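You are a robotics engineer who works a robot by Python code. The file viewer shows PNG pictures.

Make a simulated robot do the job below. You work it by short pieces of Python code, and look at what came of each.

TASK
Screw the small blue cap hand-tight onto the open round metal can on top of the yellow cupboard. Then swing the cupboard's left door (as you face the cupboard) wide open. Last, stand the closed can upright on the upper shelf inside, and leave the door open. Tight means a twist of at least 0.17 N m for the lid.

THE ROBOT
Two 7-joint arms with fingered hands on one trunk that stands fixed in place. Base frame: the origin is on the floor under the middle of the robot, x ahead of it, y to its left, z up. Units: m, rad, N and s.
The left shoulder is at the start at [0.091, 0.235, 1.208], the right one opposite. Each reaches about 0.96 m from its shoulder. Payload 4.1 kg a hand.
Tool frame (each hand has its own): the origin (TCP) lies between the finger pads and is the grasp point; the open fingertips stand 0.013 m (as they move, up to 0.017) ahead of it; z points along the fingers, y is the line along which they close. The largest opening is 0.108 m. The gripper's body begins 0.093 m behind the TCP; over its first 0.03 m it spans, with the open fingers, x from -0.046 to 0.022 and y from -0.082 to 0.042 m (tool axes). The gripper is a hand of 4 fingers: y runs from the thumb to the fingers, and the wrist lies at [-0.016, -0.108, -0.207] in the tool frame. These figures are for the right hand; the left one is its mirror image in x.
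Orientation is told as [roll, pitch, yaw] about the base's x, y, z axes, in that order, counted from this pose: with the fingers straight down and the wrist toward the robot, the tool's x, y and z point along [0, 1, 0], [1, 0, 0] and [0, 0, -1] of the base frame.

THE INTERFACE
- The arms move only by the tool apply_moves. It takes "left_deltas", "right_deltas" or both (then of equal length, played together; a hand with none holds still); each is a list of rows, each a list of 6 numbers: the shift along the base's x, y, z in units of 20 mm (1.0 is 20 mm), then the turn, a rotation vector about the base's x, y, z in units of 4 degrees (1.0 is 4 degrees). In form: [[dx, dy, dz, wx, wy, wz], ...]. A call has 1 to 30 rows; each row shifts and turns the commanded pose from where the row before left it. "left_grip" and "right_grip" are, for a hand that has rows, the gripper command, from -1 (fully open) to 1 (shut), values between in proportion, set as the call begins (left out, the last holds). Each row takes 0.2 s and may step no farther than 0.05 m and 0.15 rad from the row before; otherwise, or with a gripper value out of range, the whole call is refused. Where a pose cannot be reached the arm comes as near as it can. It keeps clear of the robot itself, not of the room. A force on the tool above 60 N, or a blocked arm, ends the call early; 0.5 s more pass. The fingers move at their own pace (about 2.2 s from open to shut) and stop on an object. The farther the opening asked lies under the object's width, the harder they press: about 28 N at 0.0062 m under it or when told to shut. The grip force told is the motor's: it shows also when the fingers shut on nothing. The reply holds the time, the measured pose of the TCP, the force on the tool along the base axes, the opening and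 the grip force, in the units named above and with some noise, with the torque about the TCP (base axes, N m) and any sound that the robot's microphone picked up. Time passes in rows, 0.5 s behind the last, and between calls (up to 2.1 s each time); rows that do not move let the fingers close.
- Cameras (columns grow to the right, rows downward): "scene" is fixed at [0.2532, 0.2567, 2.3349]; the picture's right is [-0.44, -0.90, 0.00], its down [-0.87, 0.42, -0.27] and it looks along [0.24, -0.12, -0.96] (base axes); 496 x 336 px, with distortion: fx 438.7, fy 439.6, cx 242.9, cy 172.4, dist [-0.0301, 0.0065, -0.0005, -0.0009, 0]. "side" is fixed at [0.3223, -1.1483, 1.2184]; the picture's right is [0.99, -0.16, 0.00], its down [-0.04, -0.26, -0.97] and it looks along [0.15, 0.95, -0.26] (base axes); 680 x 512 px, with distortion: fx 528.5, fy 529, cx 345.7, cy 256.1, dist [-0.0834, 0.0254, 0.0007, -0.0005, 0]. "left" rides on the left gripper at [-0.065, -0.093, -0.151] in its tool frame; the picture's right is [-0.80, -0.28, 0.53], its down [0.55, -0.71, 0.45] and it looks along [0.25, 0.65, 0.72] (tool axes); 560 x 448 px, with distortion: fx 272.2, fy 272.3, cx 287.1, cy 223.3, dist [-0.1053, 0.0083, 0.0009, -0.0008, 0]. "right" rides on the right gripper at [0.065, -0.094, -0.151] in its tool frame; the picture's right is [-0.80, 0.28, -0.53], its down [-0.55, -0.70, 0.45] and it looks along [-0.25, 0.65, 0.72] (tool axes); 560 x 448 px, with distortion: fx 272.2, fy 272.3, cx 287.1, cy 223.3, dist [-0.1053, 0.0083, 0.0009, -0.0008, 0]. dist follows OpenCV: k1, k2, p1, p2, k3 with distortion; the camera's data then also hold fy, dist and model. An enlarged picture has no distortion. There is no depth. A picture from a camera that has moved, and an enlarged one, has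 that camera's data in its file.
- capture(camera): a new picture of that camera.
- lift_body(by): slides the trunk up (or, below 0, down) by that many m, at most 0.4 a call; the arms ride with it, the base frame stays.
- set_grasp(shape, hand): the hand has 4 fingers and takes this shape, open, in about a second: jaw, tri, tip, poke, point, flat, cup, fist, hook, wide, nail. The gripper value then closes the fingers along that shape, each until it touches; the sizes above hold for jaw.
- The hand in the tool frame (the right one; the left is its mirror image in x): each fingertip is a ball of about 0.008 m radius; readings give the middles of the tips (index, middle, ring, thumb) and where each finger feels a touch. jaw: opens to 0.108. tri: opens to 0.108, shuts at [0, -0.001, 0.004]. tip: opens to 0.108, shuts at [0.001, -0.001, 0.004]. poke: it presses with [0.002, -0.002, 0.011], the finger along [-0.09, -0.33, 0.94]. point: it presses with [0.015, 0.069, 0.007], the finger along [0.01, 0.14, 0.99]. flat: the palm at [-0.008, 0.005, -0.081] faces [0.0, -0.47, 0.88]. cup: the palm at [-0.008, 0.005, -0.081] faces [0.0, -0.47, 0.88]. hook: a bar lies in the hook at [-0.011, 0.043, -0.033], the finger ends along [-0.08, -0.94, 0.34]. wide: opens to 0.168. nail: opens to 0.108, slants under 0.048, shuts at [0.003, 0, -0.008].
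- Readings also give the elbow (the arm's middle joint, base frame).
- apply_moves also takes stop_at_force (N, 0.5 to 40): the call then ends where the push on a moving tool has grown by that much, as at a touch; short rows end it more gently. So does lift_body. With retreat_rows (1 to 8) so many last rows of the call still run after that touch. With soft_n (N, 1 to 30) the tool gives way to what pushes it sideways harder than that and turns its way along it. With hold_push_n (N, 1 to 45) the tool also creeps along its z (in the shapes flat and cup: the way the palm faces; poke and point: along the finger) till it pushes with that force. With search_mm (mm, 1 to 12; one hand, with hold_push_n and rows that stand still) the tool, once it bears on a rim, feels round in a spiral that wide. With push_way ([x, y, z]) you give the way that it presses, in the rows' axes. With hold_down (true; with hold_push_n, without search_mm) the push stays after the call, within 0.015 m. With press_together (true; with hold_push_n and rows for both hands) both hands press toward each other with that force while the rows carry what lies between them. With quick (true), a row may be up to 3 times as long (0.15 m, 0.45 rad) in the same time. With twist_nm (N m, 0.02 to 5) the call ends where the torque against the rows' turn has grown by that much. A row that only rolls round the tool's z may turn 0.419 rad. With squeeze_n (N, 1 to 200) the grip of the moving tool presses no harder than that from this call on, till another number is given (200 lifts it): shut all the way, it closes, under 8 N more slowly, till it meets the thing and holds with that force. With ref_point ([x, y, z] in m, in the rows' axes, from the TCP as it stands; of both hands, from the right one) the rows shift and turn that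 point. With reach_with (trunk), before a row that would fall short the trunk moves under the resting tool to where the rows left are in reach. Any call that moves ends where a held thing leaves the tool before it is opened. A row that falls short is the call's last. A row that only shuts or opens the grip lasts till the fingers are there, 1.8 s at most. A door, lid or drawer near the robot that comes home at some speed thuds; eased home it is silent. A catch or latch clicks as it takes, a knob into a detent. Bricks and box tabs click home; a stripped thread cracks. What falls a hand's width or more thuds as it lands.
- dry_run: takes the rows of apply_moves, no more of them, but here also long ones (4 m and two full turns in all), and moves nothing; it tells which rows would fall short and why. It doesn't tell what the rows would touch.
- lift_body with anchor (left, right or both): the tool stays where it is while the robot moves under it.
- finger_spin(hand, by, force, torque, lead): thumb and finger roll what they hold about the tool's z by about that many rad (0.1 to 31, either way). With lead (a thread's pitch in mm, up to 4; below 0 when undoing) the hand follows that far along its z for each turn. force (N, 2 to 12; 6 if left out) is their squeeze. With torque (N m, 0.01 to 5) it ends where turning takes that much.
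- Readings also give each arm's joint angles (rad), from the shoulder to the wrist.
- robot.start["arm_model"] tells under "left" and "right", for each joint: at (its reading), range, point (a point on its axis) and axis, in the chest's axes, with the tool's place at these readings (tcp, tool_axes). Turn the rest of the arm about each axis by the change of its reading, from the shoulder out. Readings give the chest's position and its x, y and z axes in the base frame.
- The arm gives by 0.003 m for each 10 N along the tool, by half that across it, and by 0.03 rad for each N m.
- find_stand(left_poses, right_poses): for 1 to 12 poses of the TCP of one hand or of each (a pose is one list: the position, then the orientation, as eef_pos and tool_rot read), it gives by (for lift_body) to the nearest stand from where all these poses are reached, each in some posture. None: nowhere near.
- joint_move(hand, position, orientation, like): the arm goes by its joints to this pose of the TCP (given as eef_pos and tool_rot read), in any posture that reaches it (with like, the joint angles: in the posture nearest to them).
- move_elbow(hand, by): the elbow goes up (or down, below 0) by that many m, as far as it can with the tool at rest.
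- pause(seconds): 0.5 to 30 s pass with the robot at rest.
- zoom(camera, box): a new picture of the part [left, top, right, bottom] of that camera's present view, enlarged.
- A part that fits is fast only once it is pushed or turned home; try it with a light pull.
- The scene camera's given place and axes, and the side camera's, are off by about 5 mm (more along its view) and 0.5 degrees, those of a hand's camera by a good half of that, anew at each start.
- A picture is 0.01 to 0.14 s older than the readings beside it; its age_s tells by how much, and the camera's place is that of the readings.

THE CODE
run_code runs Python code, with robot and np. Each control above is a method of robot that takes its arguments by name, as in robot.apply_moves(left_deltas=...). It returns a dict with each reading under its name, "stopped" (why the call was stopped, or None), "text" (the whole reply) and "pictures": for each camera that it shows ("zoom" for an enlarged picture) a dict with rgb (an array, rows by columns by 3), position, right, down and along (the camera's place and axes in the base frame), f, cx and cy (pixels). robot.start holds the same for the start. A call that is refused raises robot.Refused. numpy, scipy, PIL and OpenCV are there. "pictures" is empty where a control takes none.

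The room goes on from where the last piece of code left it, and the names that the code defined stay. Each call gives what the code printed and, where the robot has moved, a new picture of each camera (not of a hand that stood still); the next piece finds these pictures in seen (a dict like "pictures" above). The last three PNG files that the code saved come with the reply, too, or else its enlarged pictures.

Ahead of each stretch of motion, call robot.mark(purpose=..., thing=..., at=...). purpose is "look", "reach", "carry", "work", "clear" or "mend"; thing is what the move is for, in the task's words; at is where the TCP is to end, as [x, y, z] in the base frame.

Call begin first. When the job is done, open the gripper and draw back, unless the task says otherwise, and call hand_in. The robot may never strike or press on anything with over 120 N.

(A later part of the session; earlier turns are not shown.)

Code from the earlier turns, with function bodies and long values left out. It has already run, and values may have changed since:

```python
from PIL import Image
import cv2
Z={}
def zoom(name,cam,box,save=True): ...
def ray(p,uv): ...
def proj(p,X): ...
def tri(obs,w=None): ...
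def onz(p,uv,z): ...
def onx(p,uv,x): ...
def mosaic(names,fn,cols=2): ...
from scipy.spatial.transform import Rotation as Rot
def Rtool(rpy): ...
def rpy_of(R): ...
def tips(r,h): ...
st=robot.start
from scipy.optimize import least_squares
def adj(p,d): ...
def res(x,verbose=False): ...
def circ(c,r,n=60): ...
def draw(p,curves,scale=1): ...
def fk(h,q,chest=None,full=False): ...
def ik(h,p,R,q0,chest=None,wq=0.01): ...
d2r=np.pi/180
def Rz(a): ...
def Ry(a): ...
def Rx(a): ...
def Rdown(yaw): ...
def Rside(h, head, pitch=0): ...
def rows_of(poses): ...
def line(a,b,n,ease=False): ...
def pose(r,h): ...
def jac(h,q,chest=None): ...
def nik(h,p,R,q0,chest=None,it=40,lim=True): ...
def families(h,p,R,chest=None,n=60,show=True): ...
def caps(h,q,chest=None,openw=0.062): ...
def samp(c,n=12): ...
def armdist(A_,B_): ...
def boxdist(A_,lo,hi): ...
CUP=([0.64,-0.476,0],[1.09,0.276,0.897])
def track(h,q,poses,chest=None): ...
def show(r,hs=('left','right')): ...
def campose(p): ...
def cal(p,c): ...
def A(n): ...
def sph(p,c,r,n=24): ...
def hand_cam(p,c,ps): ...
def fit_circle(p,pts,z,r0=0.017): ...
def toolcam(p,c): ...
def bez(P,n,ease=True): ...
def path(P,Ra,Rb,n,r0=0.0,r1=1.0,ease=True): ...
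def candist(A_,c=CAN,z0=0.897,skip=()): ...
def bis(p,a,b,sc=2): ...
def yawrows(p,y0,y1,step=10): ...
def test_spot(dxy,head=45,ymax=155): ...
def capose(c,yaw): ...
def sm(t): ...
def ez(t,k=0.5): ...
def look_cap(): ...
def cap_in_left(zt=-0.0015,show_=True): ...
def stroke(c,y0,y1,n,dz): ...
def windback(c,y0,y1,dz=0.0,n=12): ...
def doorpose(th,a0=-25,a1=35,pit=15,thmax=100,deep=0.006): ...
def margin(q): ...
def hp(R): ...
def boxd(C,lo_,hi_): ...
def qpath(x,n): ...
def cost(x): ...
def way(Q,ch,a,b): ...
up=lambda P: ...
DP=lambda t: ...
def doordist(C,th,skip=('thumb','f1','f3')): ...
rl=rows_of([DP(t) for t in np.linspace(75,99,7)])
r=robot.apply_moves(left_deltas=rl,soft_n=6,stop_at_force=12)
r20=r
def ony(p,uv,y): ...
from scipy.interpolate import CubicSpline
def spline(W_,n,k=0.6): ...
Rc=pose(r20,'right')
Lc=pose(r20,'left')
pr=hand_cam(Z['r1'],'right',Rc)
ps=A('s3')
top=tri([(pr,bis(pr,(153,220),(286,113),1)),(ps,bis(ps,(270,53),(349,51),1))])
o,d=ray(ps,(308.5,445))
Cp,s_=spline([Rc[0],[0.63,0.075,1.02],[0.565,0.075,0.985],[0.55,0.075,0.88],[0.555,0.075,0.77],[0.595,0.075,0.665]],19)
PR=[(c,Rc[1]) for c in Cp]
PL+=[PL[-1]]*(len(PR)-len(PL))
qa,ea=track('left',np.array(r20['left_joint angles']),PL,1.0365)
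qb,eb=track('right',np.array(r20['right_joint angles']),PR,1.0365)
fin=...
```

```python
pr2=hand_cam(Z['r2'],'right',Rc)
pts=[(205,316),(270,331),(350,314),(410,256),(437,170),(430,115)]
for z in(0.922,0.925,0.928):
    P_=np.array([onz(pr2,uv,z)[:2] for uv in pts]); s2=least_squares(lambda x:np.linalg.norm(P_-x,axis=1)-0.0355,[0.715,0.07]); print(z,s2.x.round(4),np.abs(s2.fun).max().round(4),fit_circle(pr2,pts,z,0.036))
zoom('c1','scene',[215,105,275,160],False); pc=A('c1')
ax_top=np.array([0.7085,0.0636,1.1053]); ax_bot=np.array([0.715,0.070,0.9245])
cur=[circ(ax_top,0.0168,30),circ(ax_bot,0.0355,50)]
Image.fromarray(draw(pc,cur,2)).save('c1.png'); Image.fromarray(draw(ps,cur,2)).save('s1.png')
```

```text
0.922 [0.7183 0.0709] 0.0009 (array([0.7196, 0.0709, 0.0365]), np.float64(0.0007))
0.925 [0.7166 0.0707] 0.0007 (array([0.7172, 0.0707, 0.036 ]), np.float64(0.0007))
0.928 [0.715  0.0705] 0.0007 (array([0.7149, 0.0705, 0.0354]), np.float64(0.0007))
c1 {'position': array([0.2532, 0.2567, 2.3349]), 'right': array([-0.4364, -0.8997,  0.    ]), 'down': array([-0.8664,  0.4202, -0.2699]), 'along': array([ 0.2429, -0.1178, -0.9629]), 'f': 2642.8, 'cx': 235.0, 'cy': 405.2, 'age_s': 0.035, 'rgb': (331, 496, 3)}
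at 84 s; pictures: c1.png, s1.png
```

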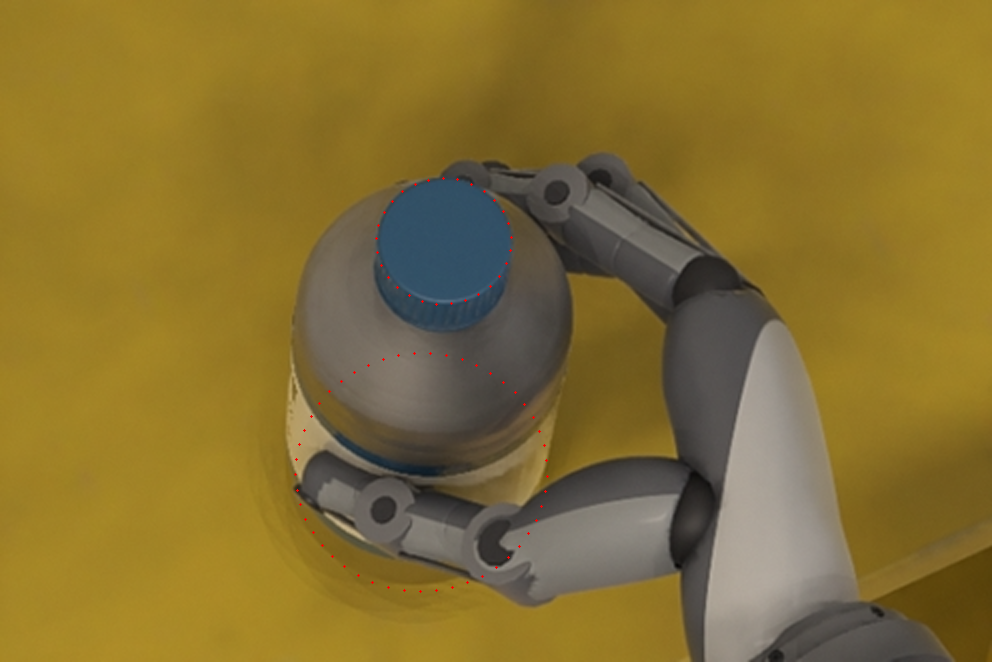

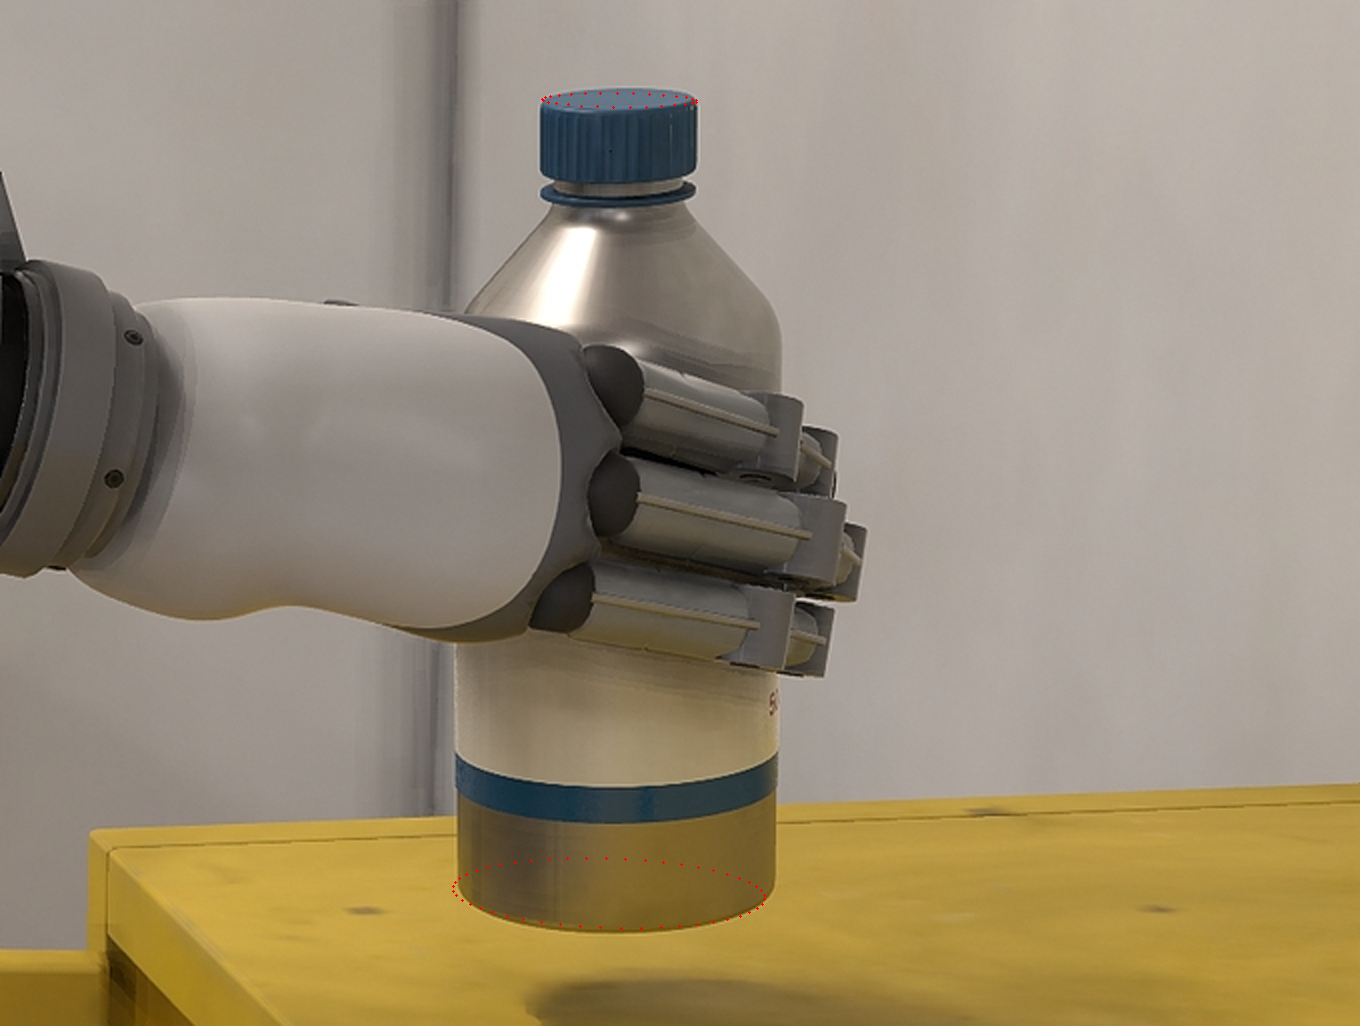

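```python
ax=np.array([-0.008,-0.007,0.181]); ax/=np.linalg.norm(ax)
rv=np.cross(ax,[0,0,1.]); print(np.linalg.norm(rv)/d2r)
PR=[(c,Rot.from_rotvec(rv*min(1,t*1.3)).as_matrix()@Rc[1]) for c,t in zip(Cp,s_)]
rl,rr=rows_of(PL),rows_of(PR)
t=robot.dry_run(left_deltas=rl,right_deltas=rr)['text']; print(t); assert 'every row' in t
robot.mark(purpose='carry',thing='closed can to the upper shelf; the other hand lets go of the door',at=[0.775,0.08,0.57])
r=robot.apply_moves(left_deltas=rl,right_deltas=rr,left_grip=0.33); show(r); r21=r
```

```text
3.3591978119048314
every row is in reach
left fingertips at the last pose, as now bent (base frame): [[0.316, 0.429, 0.593], [0.308, 0.433, 0.573], [0.314, 0.441, 0.557], [0.307, 0.431, 0.586]]
right fingertips at the last pose, as now bent (base frame): [[0.626, 0.054, 0.672], [0.623, 0.047, 0.654], [0.617, 0.039, 0.639], [0.569, 0.103, 0.66]]
stopped: None t 90.0
  left_eef_pos [0.3086, 0.4343, 0.5833]
  left_tool_rot [-1.398, 0.001, 0.421]
  left_force [0.8, -0.6, -0.2]
  left_wrist_torque [0.0, -0.04, 0.02]
  left_opening 0.0366
  left_grip_force 0.1
  left_shape jaw
  left_fingertips [[-0.009, 0.0256, 0.0032], [0.0091, 0.0261, 0.004], [0.0269, 0.0267, 0.0007], [0.0018, -0.0259, 0.0026]]
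  left_joint angles [0.204, 1.374, -1.653, 1.384, -1.998, -1.33, -1.634]
  left_elbow [0.1133, 0.6095, 0.9384]
  right_eef_pos [0.5954, 0.0769, 0.6643]
  right_tool_rot [1.196, -0.002, -0.798]
  right_force [0.1, -0.6, -4.0]
  right_wrist_torque [0.01, -0.03, 0.01]
  right_opening 0.0534
  right_grip_force 24.8
  right_shape jaw
  right_fingertips [[0.0076, 0.0362, 0.0059], [-0.0101, 0.0391, 0.0037], [-0.0264, 0.0409, 0.0003], [-0.0047, -0.0379, 0.0019]]
  right_touch [[0.0077, 0.0311, 0.0026], [-0.0104, 0.0344, 0.0029], [-0.0273, 0.0356, 0.0016], [-0.004, -0.0326, 0.0017]]
  right_joint angles [1.618, 0.059, -2.183, 1.731, -2.862, 1.606, 0.733]
  right_elbow [0.4566, -0.12, 1.0248]
  left joints allow a turn about the tool's z of [1.571, -3.491]
  right joints allow a turn about the tool's z of [5.061, -0.524]
  trunk travel left (down, up) [-0.543, 0.397]
  chest position [0.0042, 0.0026, 1.0367]
at 90 s; pictures: scene, right, left, side
```

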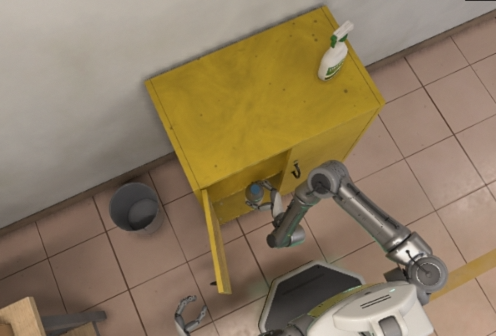

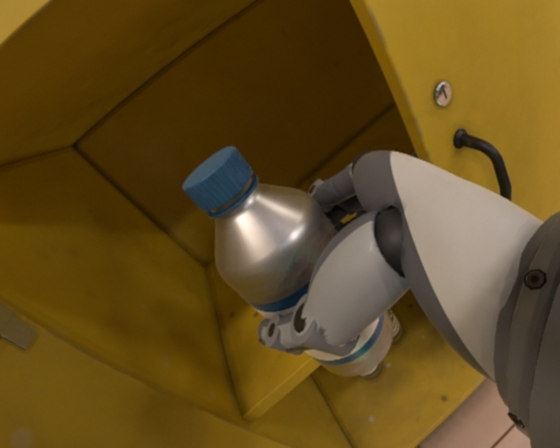

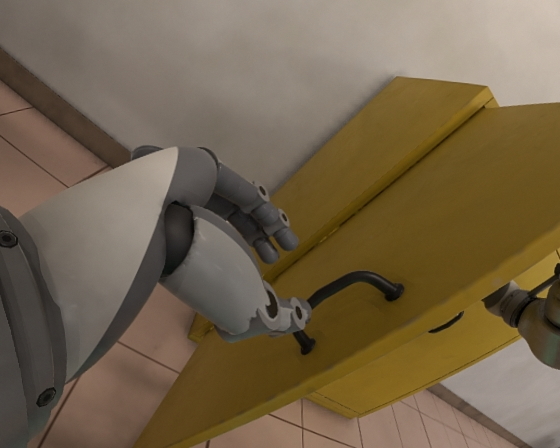

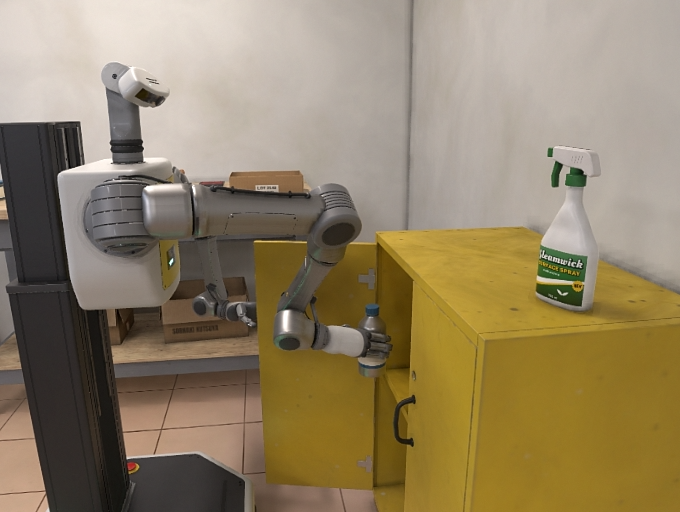

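```python
zoom('r1','right',[150,60,470,430],False); pr=hand_cam(Z['r1'],'right',pose(r21,'right'))
cur=[circ([0.765,0.075,z],0.04,24) for z in (0.478,0.6)]+[np.array([[0.667,y,0.478] for y in np.linspace(-0.1,0.25,15)]+[[1.08,y,0.478] for y in np.linspace(-0.3,0.25,15)])]
im=draw(pr,cur,2); im=(255*(im/255.)**0.6).astype(np.uint8); Image.fromarray(im).save('r1.png')
zoom('c1','scene',[200,150,300,230],False); im=draw(A('c1'),cur[:1],2); Image.fromarray((255*(im/255.)**0.6).astype(np.uint8)).save('c1.png')
zoom('s1','side',[335,295,435,395],False); Image.fromarray(draw(A('s1'),[np.array([[0.59,0.072,z] for z in np.linspace(0.57,0.76,20)])],2)).save('s1.png')
```

```text
r1 {'position': array([0.4459, 0.062 , 0.7797]), 'right': array([-0.3656, -0.7554, -0.5438]), 'down': array([-0.338 ,  0.6521, -0.6786]), 'along': array([ 0.8672, -0.0643, -0.4938]), 'f': 290.2, 'cx': 248.8, 'cy': 193.5, 'age_s': 0.042, 'rgb': (445, 560, 3)}
c1 {'position': array([0.2532, 0.2567, 2.3349]), 'right': array([-0.4364, -0.8997,  0.    ]), 'down': array([-0.8664,  0.4202, -0.2699]), 'along': array([ 0.2429, -0.1178, -0.9629]), 'f': 1815.3, 'cx': 218.3, 'cy': 92.3, 'age_s': 0.038, 'rgb': (331, 496, 3)}
s1 {'position': array([ 0.3223, -1.1483,  1.2184]), 'right': array([ 0.9872, -0.1593,  0.    ]), 'down': array([-0.0416, -0.2578, -0.9653]), 'along': array([ 0.1537,  0.953 , -0.2612]), 'f': 2685.4, 'cx': 138.4, 'cy': -197.4, 'age_s': 0.021, 'rgb': (513, 680, 3)}
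at 90 s; pictures: r1.png, c1.png, s1.png
```

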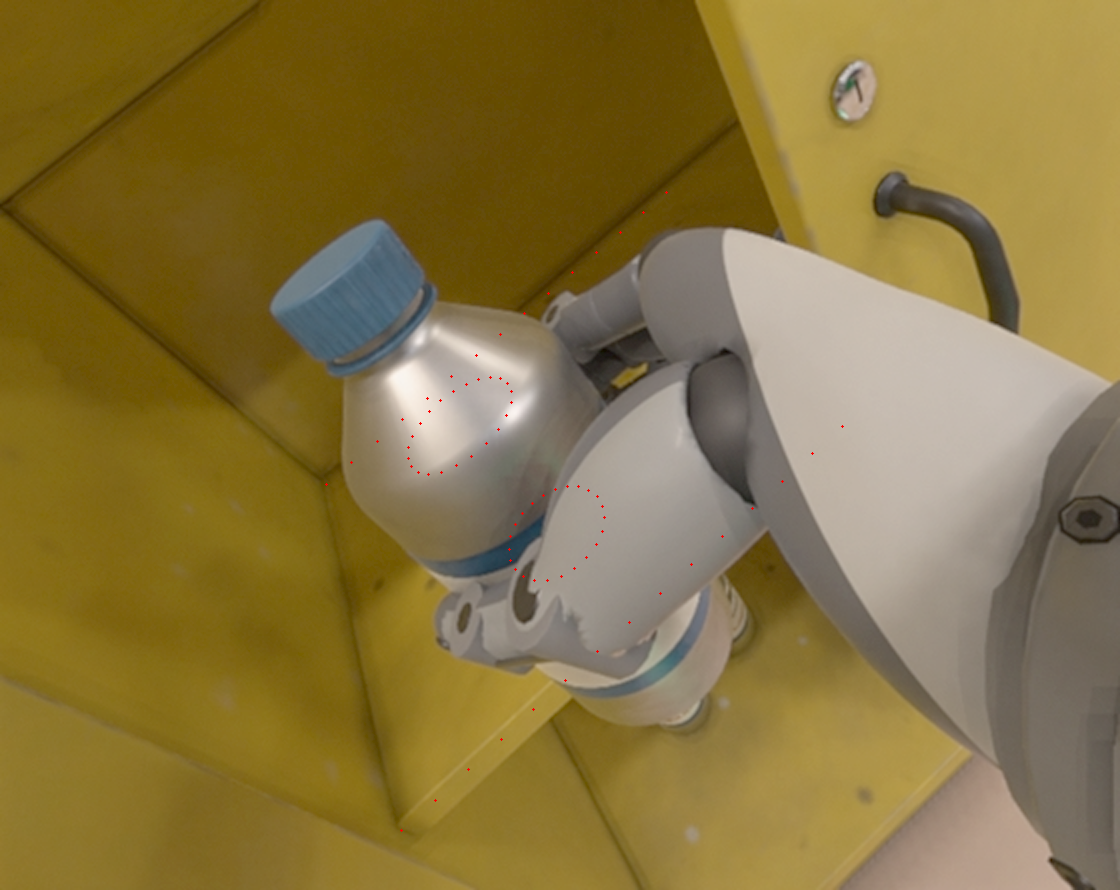

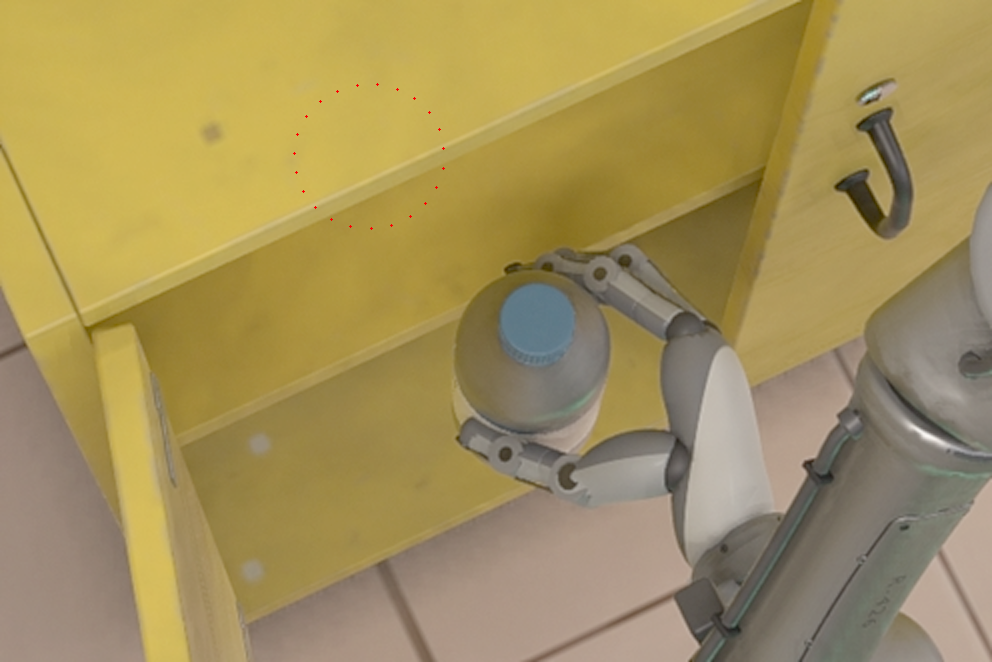

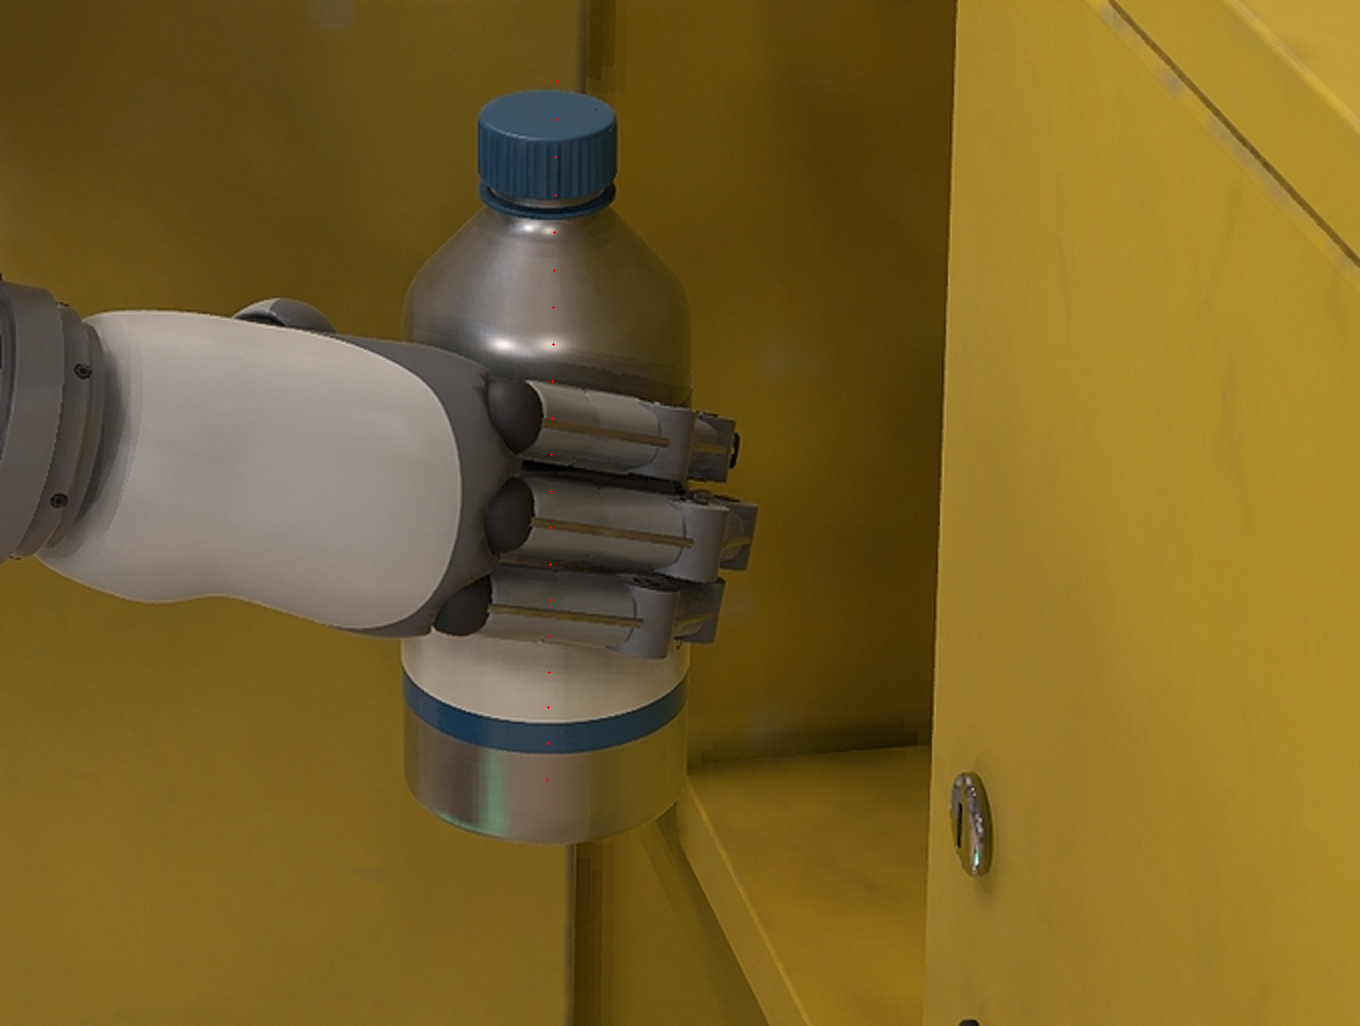

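```python
for uv in [(345,480),(400,545),(440,590),(440,650),(530,675),(520,312),(560,292),(640,258),(690,228),(780,236)]:
    u=np.array(uv)/2; print(uv,'on shelf',onz(pr,u,0.478),'at x=.79',onx(pr,u,0.79))
print('floor items',onz(pr,(685/2,712/2),0.057),onz(pr,(730/2,630/2),0.057))
print('shelf corner',ony(pr,(400/2,820/2),0.251),'back',ony(pr,(323/2,478/2),0.251))
pc=A('c1'); print('scene sees the shelf to',onz(pc,(400/2,182/2),0.478))
r_=robot.zoom(camera='right',box=[380,110,460,175]); im=r_['pictures']['zoom']['rgb']; Image.fromarray((255*(im/255.)**0.6).astype(np.uint8)).save('r2.png')
r_=robot.zoom(camera='right',box=[310,185,380,240]); im=r_['pictures']['zoom']['rgb']; Image.fromarray((255*(im/255.)**0.6).astype(np.uint8)).save('r3.png')
```

```text
(345, 480) on shelf [1.0532 0.2245 0.478 ] at x=.79 [0.79   0.1556 0.6084]
(400, 545) on shelf [0.8813 0.1902 0.478 ] at x=.79 [0.79  0.164 0.541]
(440, 590) on shelf [0.7994 0.1727 0.478 ] at x=.79 [0.79   0.1699 0.4859]
(440, 650) on shelf [0.7516 0.19   0.478 ] at x=.79 [0.79   0.2056 0.4403]
(530, 675) on shelf [0.6855 0.1419 0.478 ] at x=.79 [0.79   0.1752 0.3476]
(520, 312) on shelf [ 1.0895 -0.0628  0.478 ] at x=.79 [ 0.79   -0.0037  0.6181]
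(560, 292) on shelf [ 1.0588 -0.1103  0.478 ] at x=.79 [ 0.79   -0.0339  0.61  ]
(640, 258) on shelf [ 0.9925 -0.1884  0.478 ] at x=.79 [ 0.79   -0.0951  0.5895]
(690, 228) on shelf [ 0.97   -0.2438  0.478 ] at x=.79 [ 0.79   -0.1384  0.5813]
(780, 236) on shelf [ 0.8521 -0.2499  0.478 ] at x=.79 [ 0.79   -0.2021  0.5239]
floor items [0.836  0.1054 0.057 ] [ 0.871  -0.0025  0.057 ]
shelf corner [0.6744 0.251  0.475 ] back [1.0942 0.251  0.4791]
scene sees the shelf to [0.7443 0.066  0.478 ]
at 90 s; pictures: r2.png, r3.png
```

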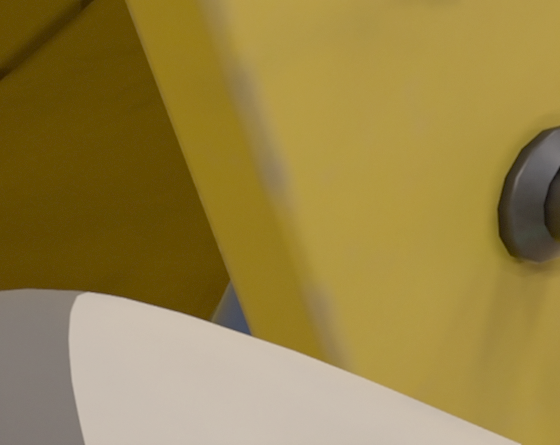

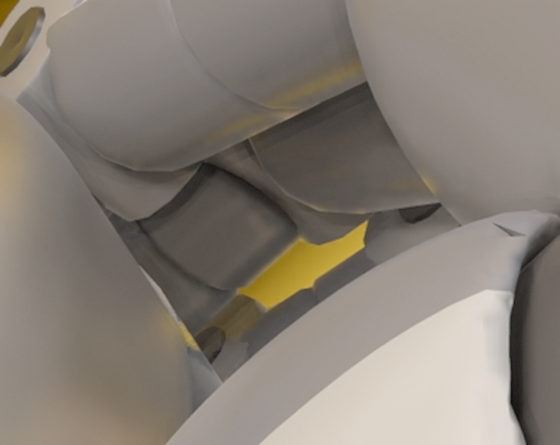

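```python
Rc=pose(r21,'right')
Rf=Rot.from_rotvec(np.array([-1,1,0])/np.sqrt(2)*1.0*d2r).as_matrix()@Rc[1]
PR=path([Rc[0],Rc[0]+[0.03,0,-0.045],[0.70,0.085,0.60],[0.74,0.09,0.583]],Rc[1],Rf,8)
rr=rows_of(PR); down=[[0,0,-0.2,0,0,0]]*6
back=rows_of([(np.array([0.74,0.09,0.559]),Rf),(np.array([0.685,0.035,0.59]),Rf),(np.array([0.54,0.0,0.64]),Rf)])
t=robot.dry_run(right_deltas=rr+down+back)['text']; print(t); assert 'every row' in t
robot.mark(purpose='carry',thing='closed can onto the upper shelf',at=[0.74,0.09,0.569])
r=robot.apply_moves(right_deltas=rr); print(r['stopped'],r['right_eef_pos'],r['right_force'],r['right_tool_rot'])
assert r['stopped'] is None and abs(r['right_force'][2]+3.7)<2.5 and np.linalg.norm(r['right_force'][:2])<2.5
r=robot.apply_moves(right_deltas=down,stop_at_force=3.5); show(r,('right',)); r22=r
zoom('s1','side',[350,300,470,420])
zoom('r1','right',[230,230,440,420])
```

```text
every row is in reach
right fingertips at the last pose, as now bent (base frame): [[0.571, -0.022, 0.646], [0.567, -0.03, 0.629], [0.561, -0.038, 0.615], [0.514, 0.026, 0.636]]
None [0.7391, 0.0878, 0.5854] [-0.7, 0.1, -3.0] [1.183, 0.001, -0.794]
stopped: stopped in row 5 (right hand): the force on the tool changed by as much as was asked; the commanded pose now lies on the row's line, as far along as the tool got t 93.7
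  right_eef_pos [0.7403, 0.0889, 0.5716]
  right_tool_rot [1.181, 0.001, -0.794]
  right_force [-0.8, 0.6, -1.9]
  right_wrist_torque [0.0, -0.02, 0.01]
  right_opening 0.0534
  right_grip_force 24.7
  right_shape jaw
  right_fingertips [[0.0088, 0.0351, 0.0041], [-0.0101, 0.0391, 0.0037], [-0.0264, 0.0409, 0.0003], [-0.0047, -0.0379, 0.0019]]
  right_touch [[0.0078, 0.0315, 0.0026], [-0.0096, 0.0336, 0.003], [-0.0266, 0.036, 0.0006], [-0.0042, -0.0332, 0.0024]]
  right_joint angles [1.422, -0.086, -2.358, 0.986, -2.878, 1.065, 0.705]
  right_elbow [0.4292, -0.0972, 0.9367]
  right joints allow a turn about the tool's z of [3.142, -0.175]
  trunk travel left (down, up) [-0.545, 0.395]
  chest position [0.0042, 0.0027, 1.0368]
  stopped in row 5 (right hand) the force on the tool changed by as much as was asked; the commanded pose now lies on the row's line, as far along as the tool got
s1 {'position': array([ 0.3223, -1.1483,  1.2184]), 'right': array([ 0.9872, -0.1593,  0.    ]), 'down': array([-0.0416, -0.2578, -0.9653]), 'along': array([ 0.1537,  0.953 , -0.2612]), 'f': 2227.8, 'cx': 65.5, 'cy': -185.2, 'age_s': 0.022, 'rgb': (513, 680, 3)}
r1 {'position': array([0.5925, 0.073 , 0.6885]), 'right': array([-0.3702, -0.7582, -0.5366]), 'down': array([-0.3489,  0.6489, -0.6762]), 'along': array([ 0.861 , -0.0631, -0.5047]), 'f': 573.5, 'cx': 164.9, 'cy': -14.2, 'age_s': 0.042, 'rgb': (445, 560, 3)}
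at 94 s; pictures: scene, right, side, s1.png, r1.png
```

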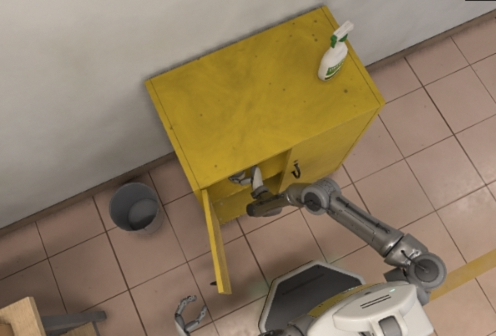

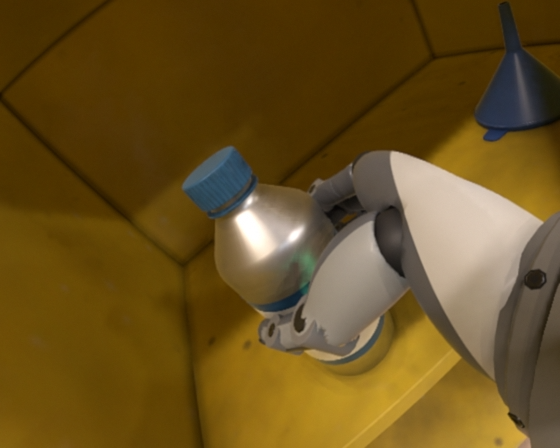

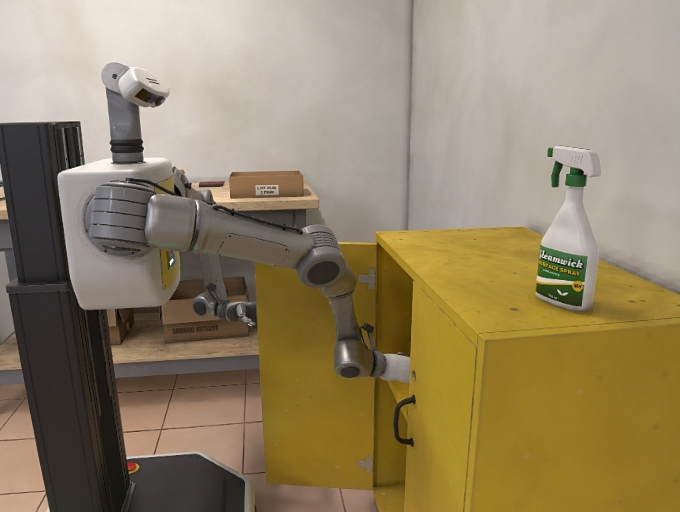

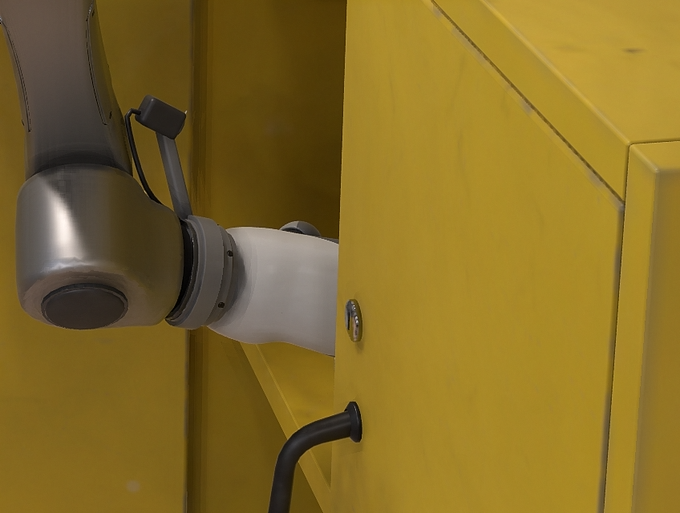

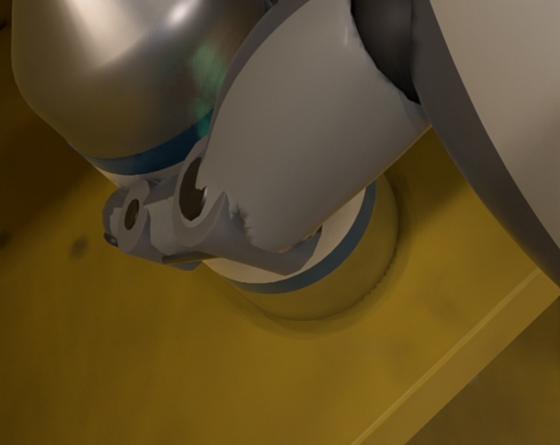

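```python
Rc=pose(r22,'right'); p0=Rc[0]
PR=path([p0,p0+[-0.06,-0.06,0.012],p0+[-0.11,-0.075,0.03],p0+[-0.23,-0.07,0.05]],Rc[1],Rc[1],11)
cc=p0[:2]+[-0.007,-0.005]; To=np.array(st['right_fingertips'])
print([round(float(np.linalg.norm((p+To@R.T)[:,:2]-cc,axis=1).min()-0.044),3) for p,R in PR])
rr=[[0.0]*6]*2+rows_of(PR); rl=[[0.0]*6]*len(rr)
t=robot.dry_run(right_deltas=rr)['text']; print(t); assert 'every row' in t
robot.mark(purpose='clear',thing='closed can on the upper shelf',at=[float(v) for v in PR[-1][0]])
r=robot.apply_moves(right_deltas=[[0.0]*6],left_deltas=[[0.0]*6],right_grip=-1.0,left_grip=-1.0); print(r['stopped'],r['right_opening'],r.get('right_touch'),r['right_force'])
assert r['right_opening']>0.095
r=robot.apply_moves(right_deltas=rows_of(PR)); show(r); r23=r
zoom('r1','right',[150,90,400,320],False); im=Z['r1']['rgb']; Image.fromarray(cv2.resize((255*(im/255.)**0.7).astype(np.uint8),None,fx=2,fy=2,interpolation=cv2.INTER_CUBIC)).save('r1.png')
zoom('c1','scene',[180,140,320,305])
```

```text
[0.017, 0.017, 0.019, 0.025, 0.038, 0.055, 0.075, 0.096, 0.116, 0.135, 0.15, 0.16]
every row is in reach
right fingertips at the last pose, as now bent (base frame): [[0.539, -0.002, 0.627], [0.537, -0.01, 0.61], [0.531, -0.018, 0.595], [0.484, 0.046, 0.616]]
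None 0.1032 None [0.1, -0.4, -0.5]
stopped: None t 101.9
  left_eef_pos [0.3092, 0.4347, 0.5836]
  left_tool_rot [-1.398, -0.001, 0.421]
  left_force [-0.8, -0.1, -0.6]
  left_wrist_torque [0.04, 0.0, 0.0]
  left_opening 0.1044
  left_grip_force 0.1
  left_shape jaw
  left_fingertips [[-0.0084, 0.0612, 0.0044], [0.0088, 0.0609, 0.0038], [0.026, 0.0625, 0.0016], [0.0072, -0.0611, 0.0025]]
  left_joint angles [0.206, 1.37, -1.653, 1.381, -1.998, -1.328, -1.634]
  left_elbow [0.1133, 0.6095, 0.9384]
  right_eef_pos [0.5107, 0.0182, 0.6231]
  right_tool_rot [1.179, 0.004, -0.795]
  right_force [0.3, -0.5, -0.4]
  right_wrist_torque [-0.02, 0.01, 0.0]
  right_opening 0.1032
  right_grip_force 0.0
  right_shape jaw
  right_fingertips [[0.0092, 0.0611, 0.0034], [-0.0091, 0.0613, 0.0049], [-0.0284, 0.0618, -0.0001], [-0.0061, -0.0608, 0.0018]]
  right_joint angles [1.534, -0.04, -2.356, 1.878, -2.859, 1.815, 0.946]
  right_elbow [0.4437, -0.1027, 0.9789]
  right joints allow a turn about the tool's z of [6.283, -0.349]
  trunk travel left (down, up) [-0.545, 0.395]
  chest position [0.0018, 0.0025, 1.0391]
r1 {'position': array([0.3633, 0.004 , 0.7388]), 'right': array([-0.3702, -0.7592, -0.5353]), 'down': array([-0.3485,  0.6477, -0.6776]), 'along': array([ 0.8611, -0.0643, -0.5043]), 'f': 501.1, 'cx': 304.2, 'cy': 260.0, 'age_s': 0.024, 'rgb': (445, 560, 3)}
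c1 {'position': array([0.2532, 0.2567, 2.3349]), 'right': array([-0.4364, -0.8997,  0.    ]), 'down': array([-0.8664,  0.4202, -0.2699]), 'along': array([ 0.2429, -0.1178, -0.9629]), 'f': 877.4, 'cx': 233.5, 'cy': 64.7, 'age_s': 0.02, 'rgb': (331, 496, 3)}
at 102 s; pictures: scene, right, left, side, r1.png, c1.png
```

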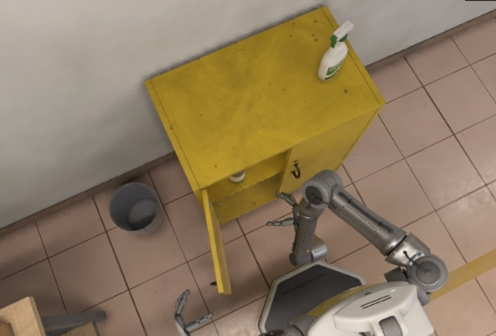

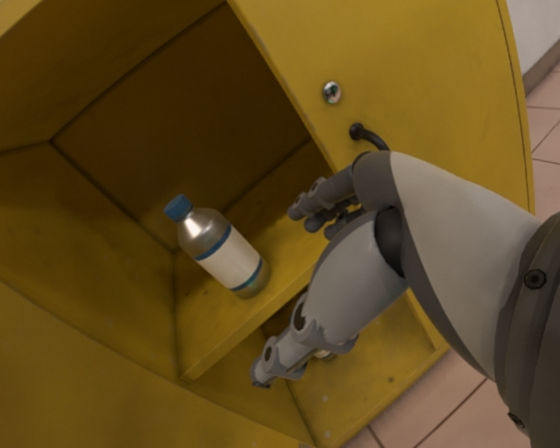

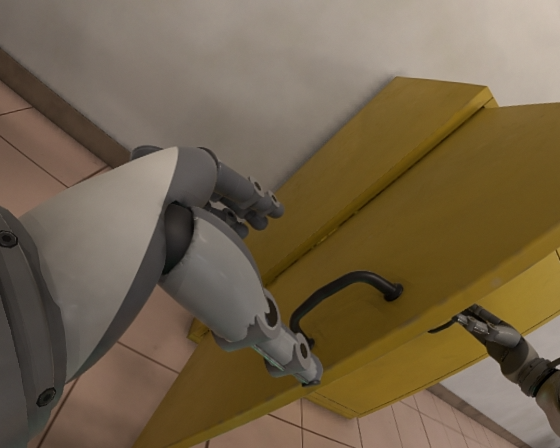

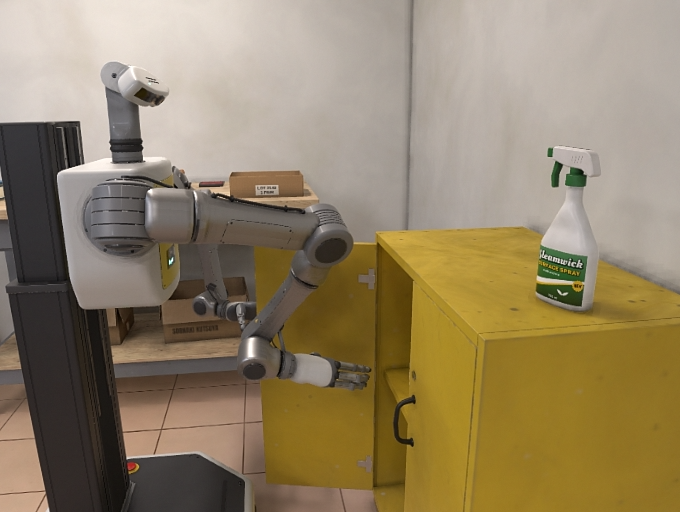

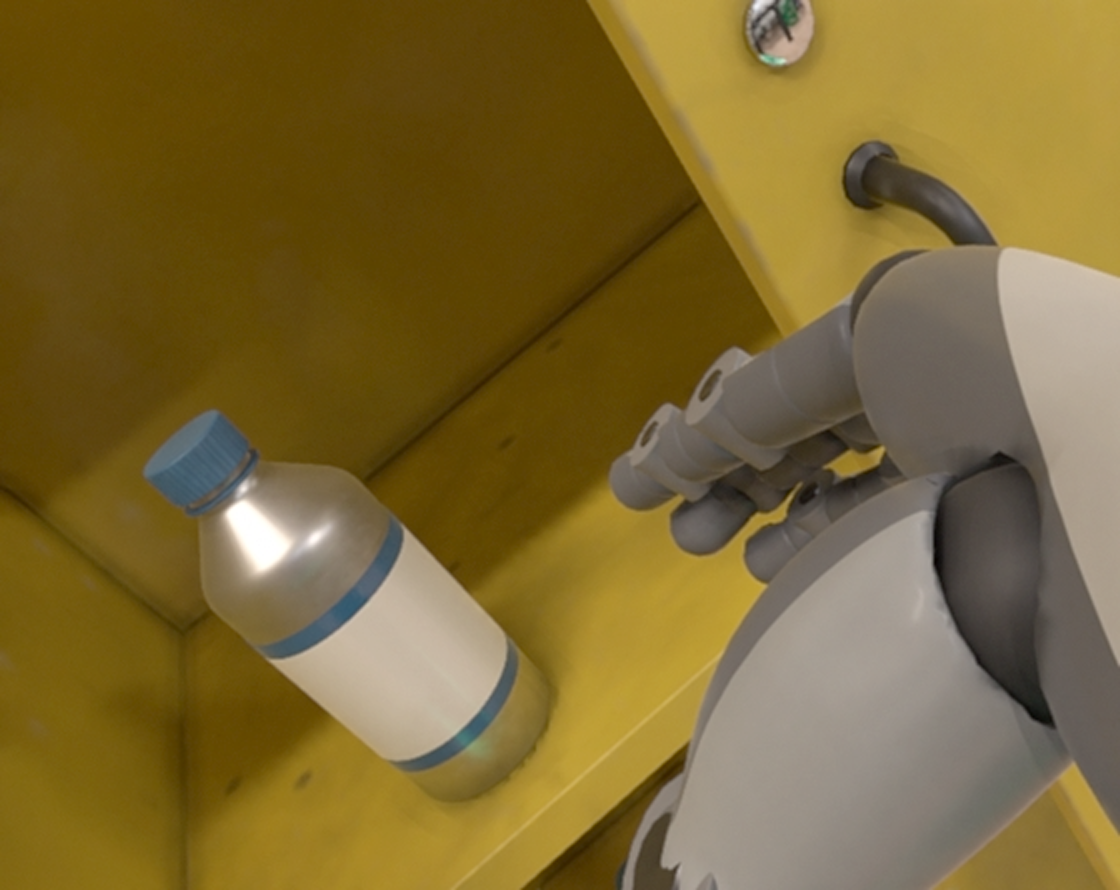

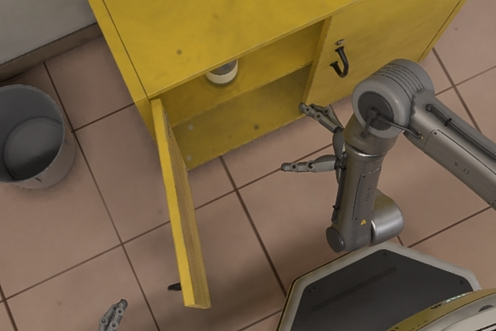

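```python
pc=A('c1'); a=onz(pc,(150,100),0.87); b=onz(pc,(186,306),0.87); print(a,b,'door angle',np.degrees(np.arctan2(a[0]-b[0],a[1]-b[1])))
pr=hand_cam(Z['r1'],'right',pose(r23,'right'))
top=onz(pr,(183/2,444/2),0.478+0.183); o,d=ray(pr,(183/2,444/2))
P_=np.array([onz(pr,np.array(uv)/2,0.479)[:2] for uv in [(435,797),(470,798),(510,773),(540,738),(551,700)]])
c=least_squares(lambda x:np.linalg.norm(P_-x,axis=1)-0.0355,[0.735,0.085]).x; print('base',c.round(4),'top',top)
```

```text
[0.6376 0.2501 0.87  ] [0.3007 0.3351 0.87  ] door angle 104.16022548611976
base [0.7393 0.0809] top [0.7404 0.0821 0.661 ]
at 102 s; pictures: none, as the robot has not moved
```

Request:
hand_in()

```text
Handed in.
```

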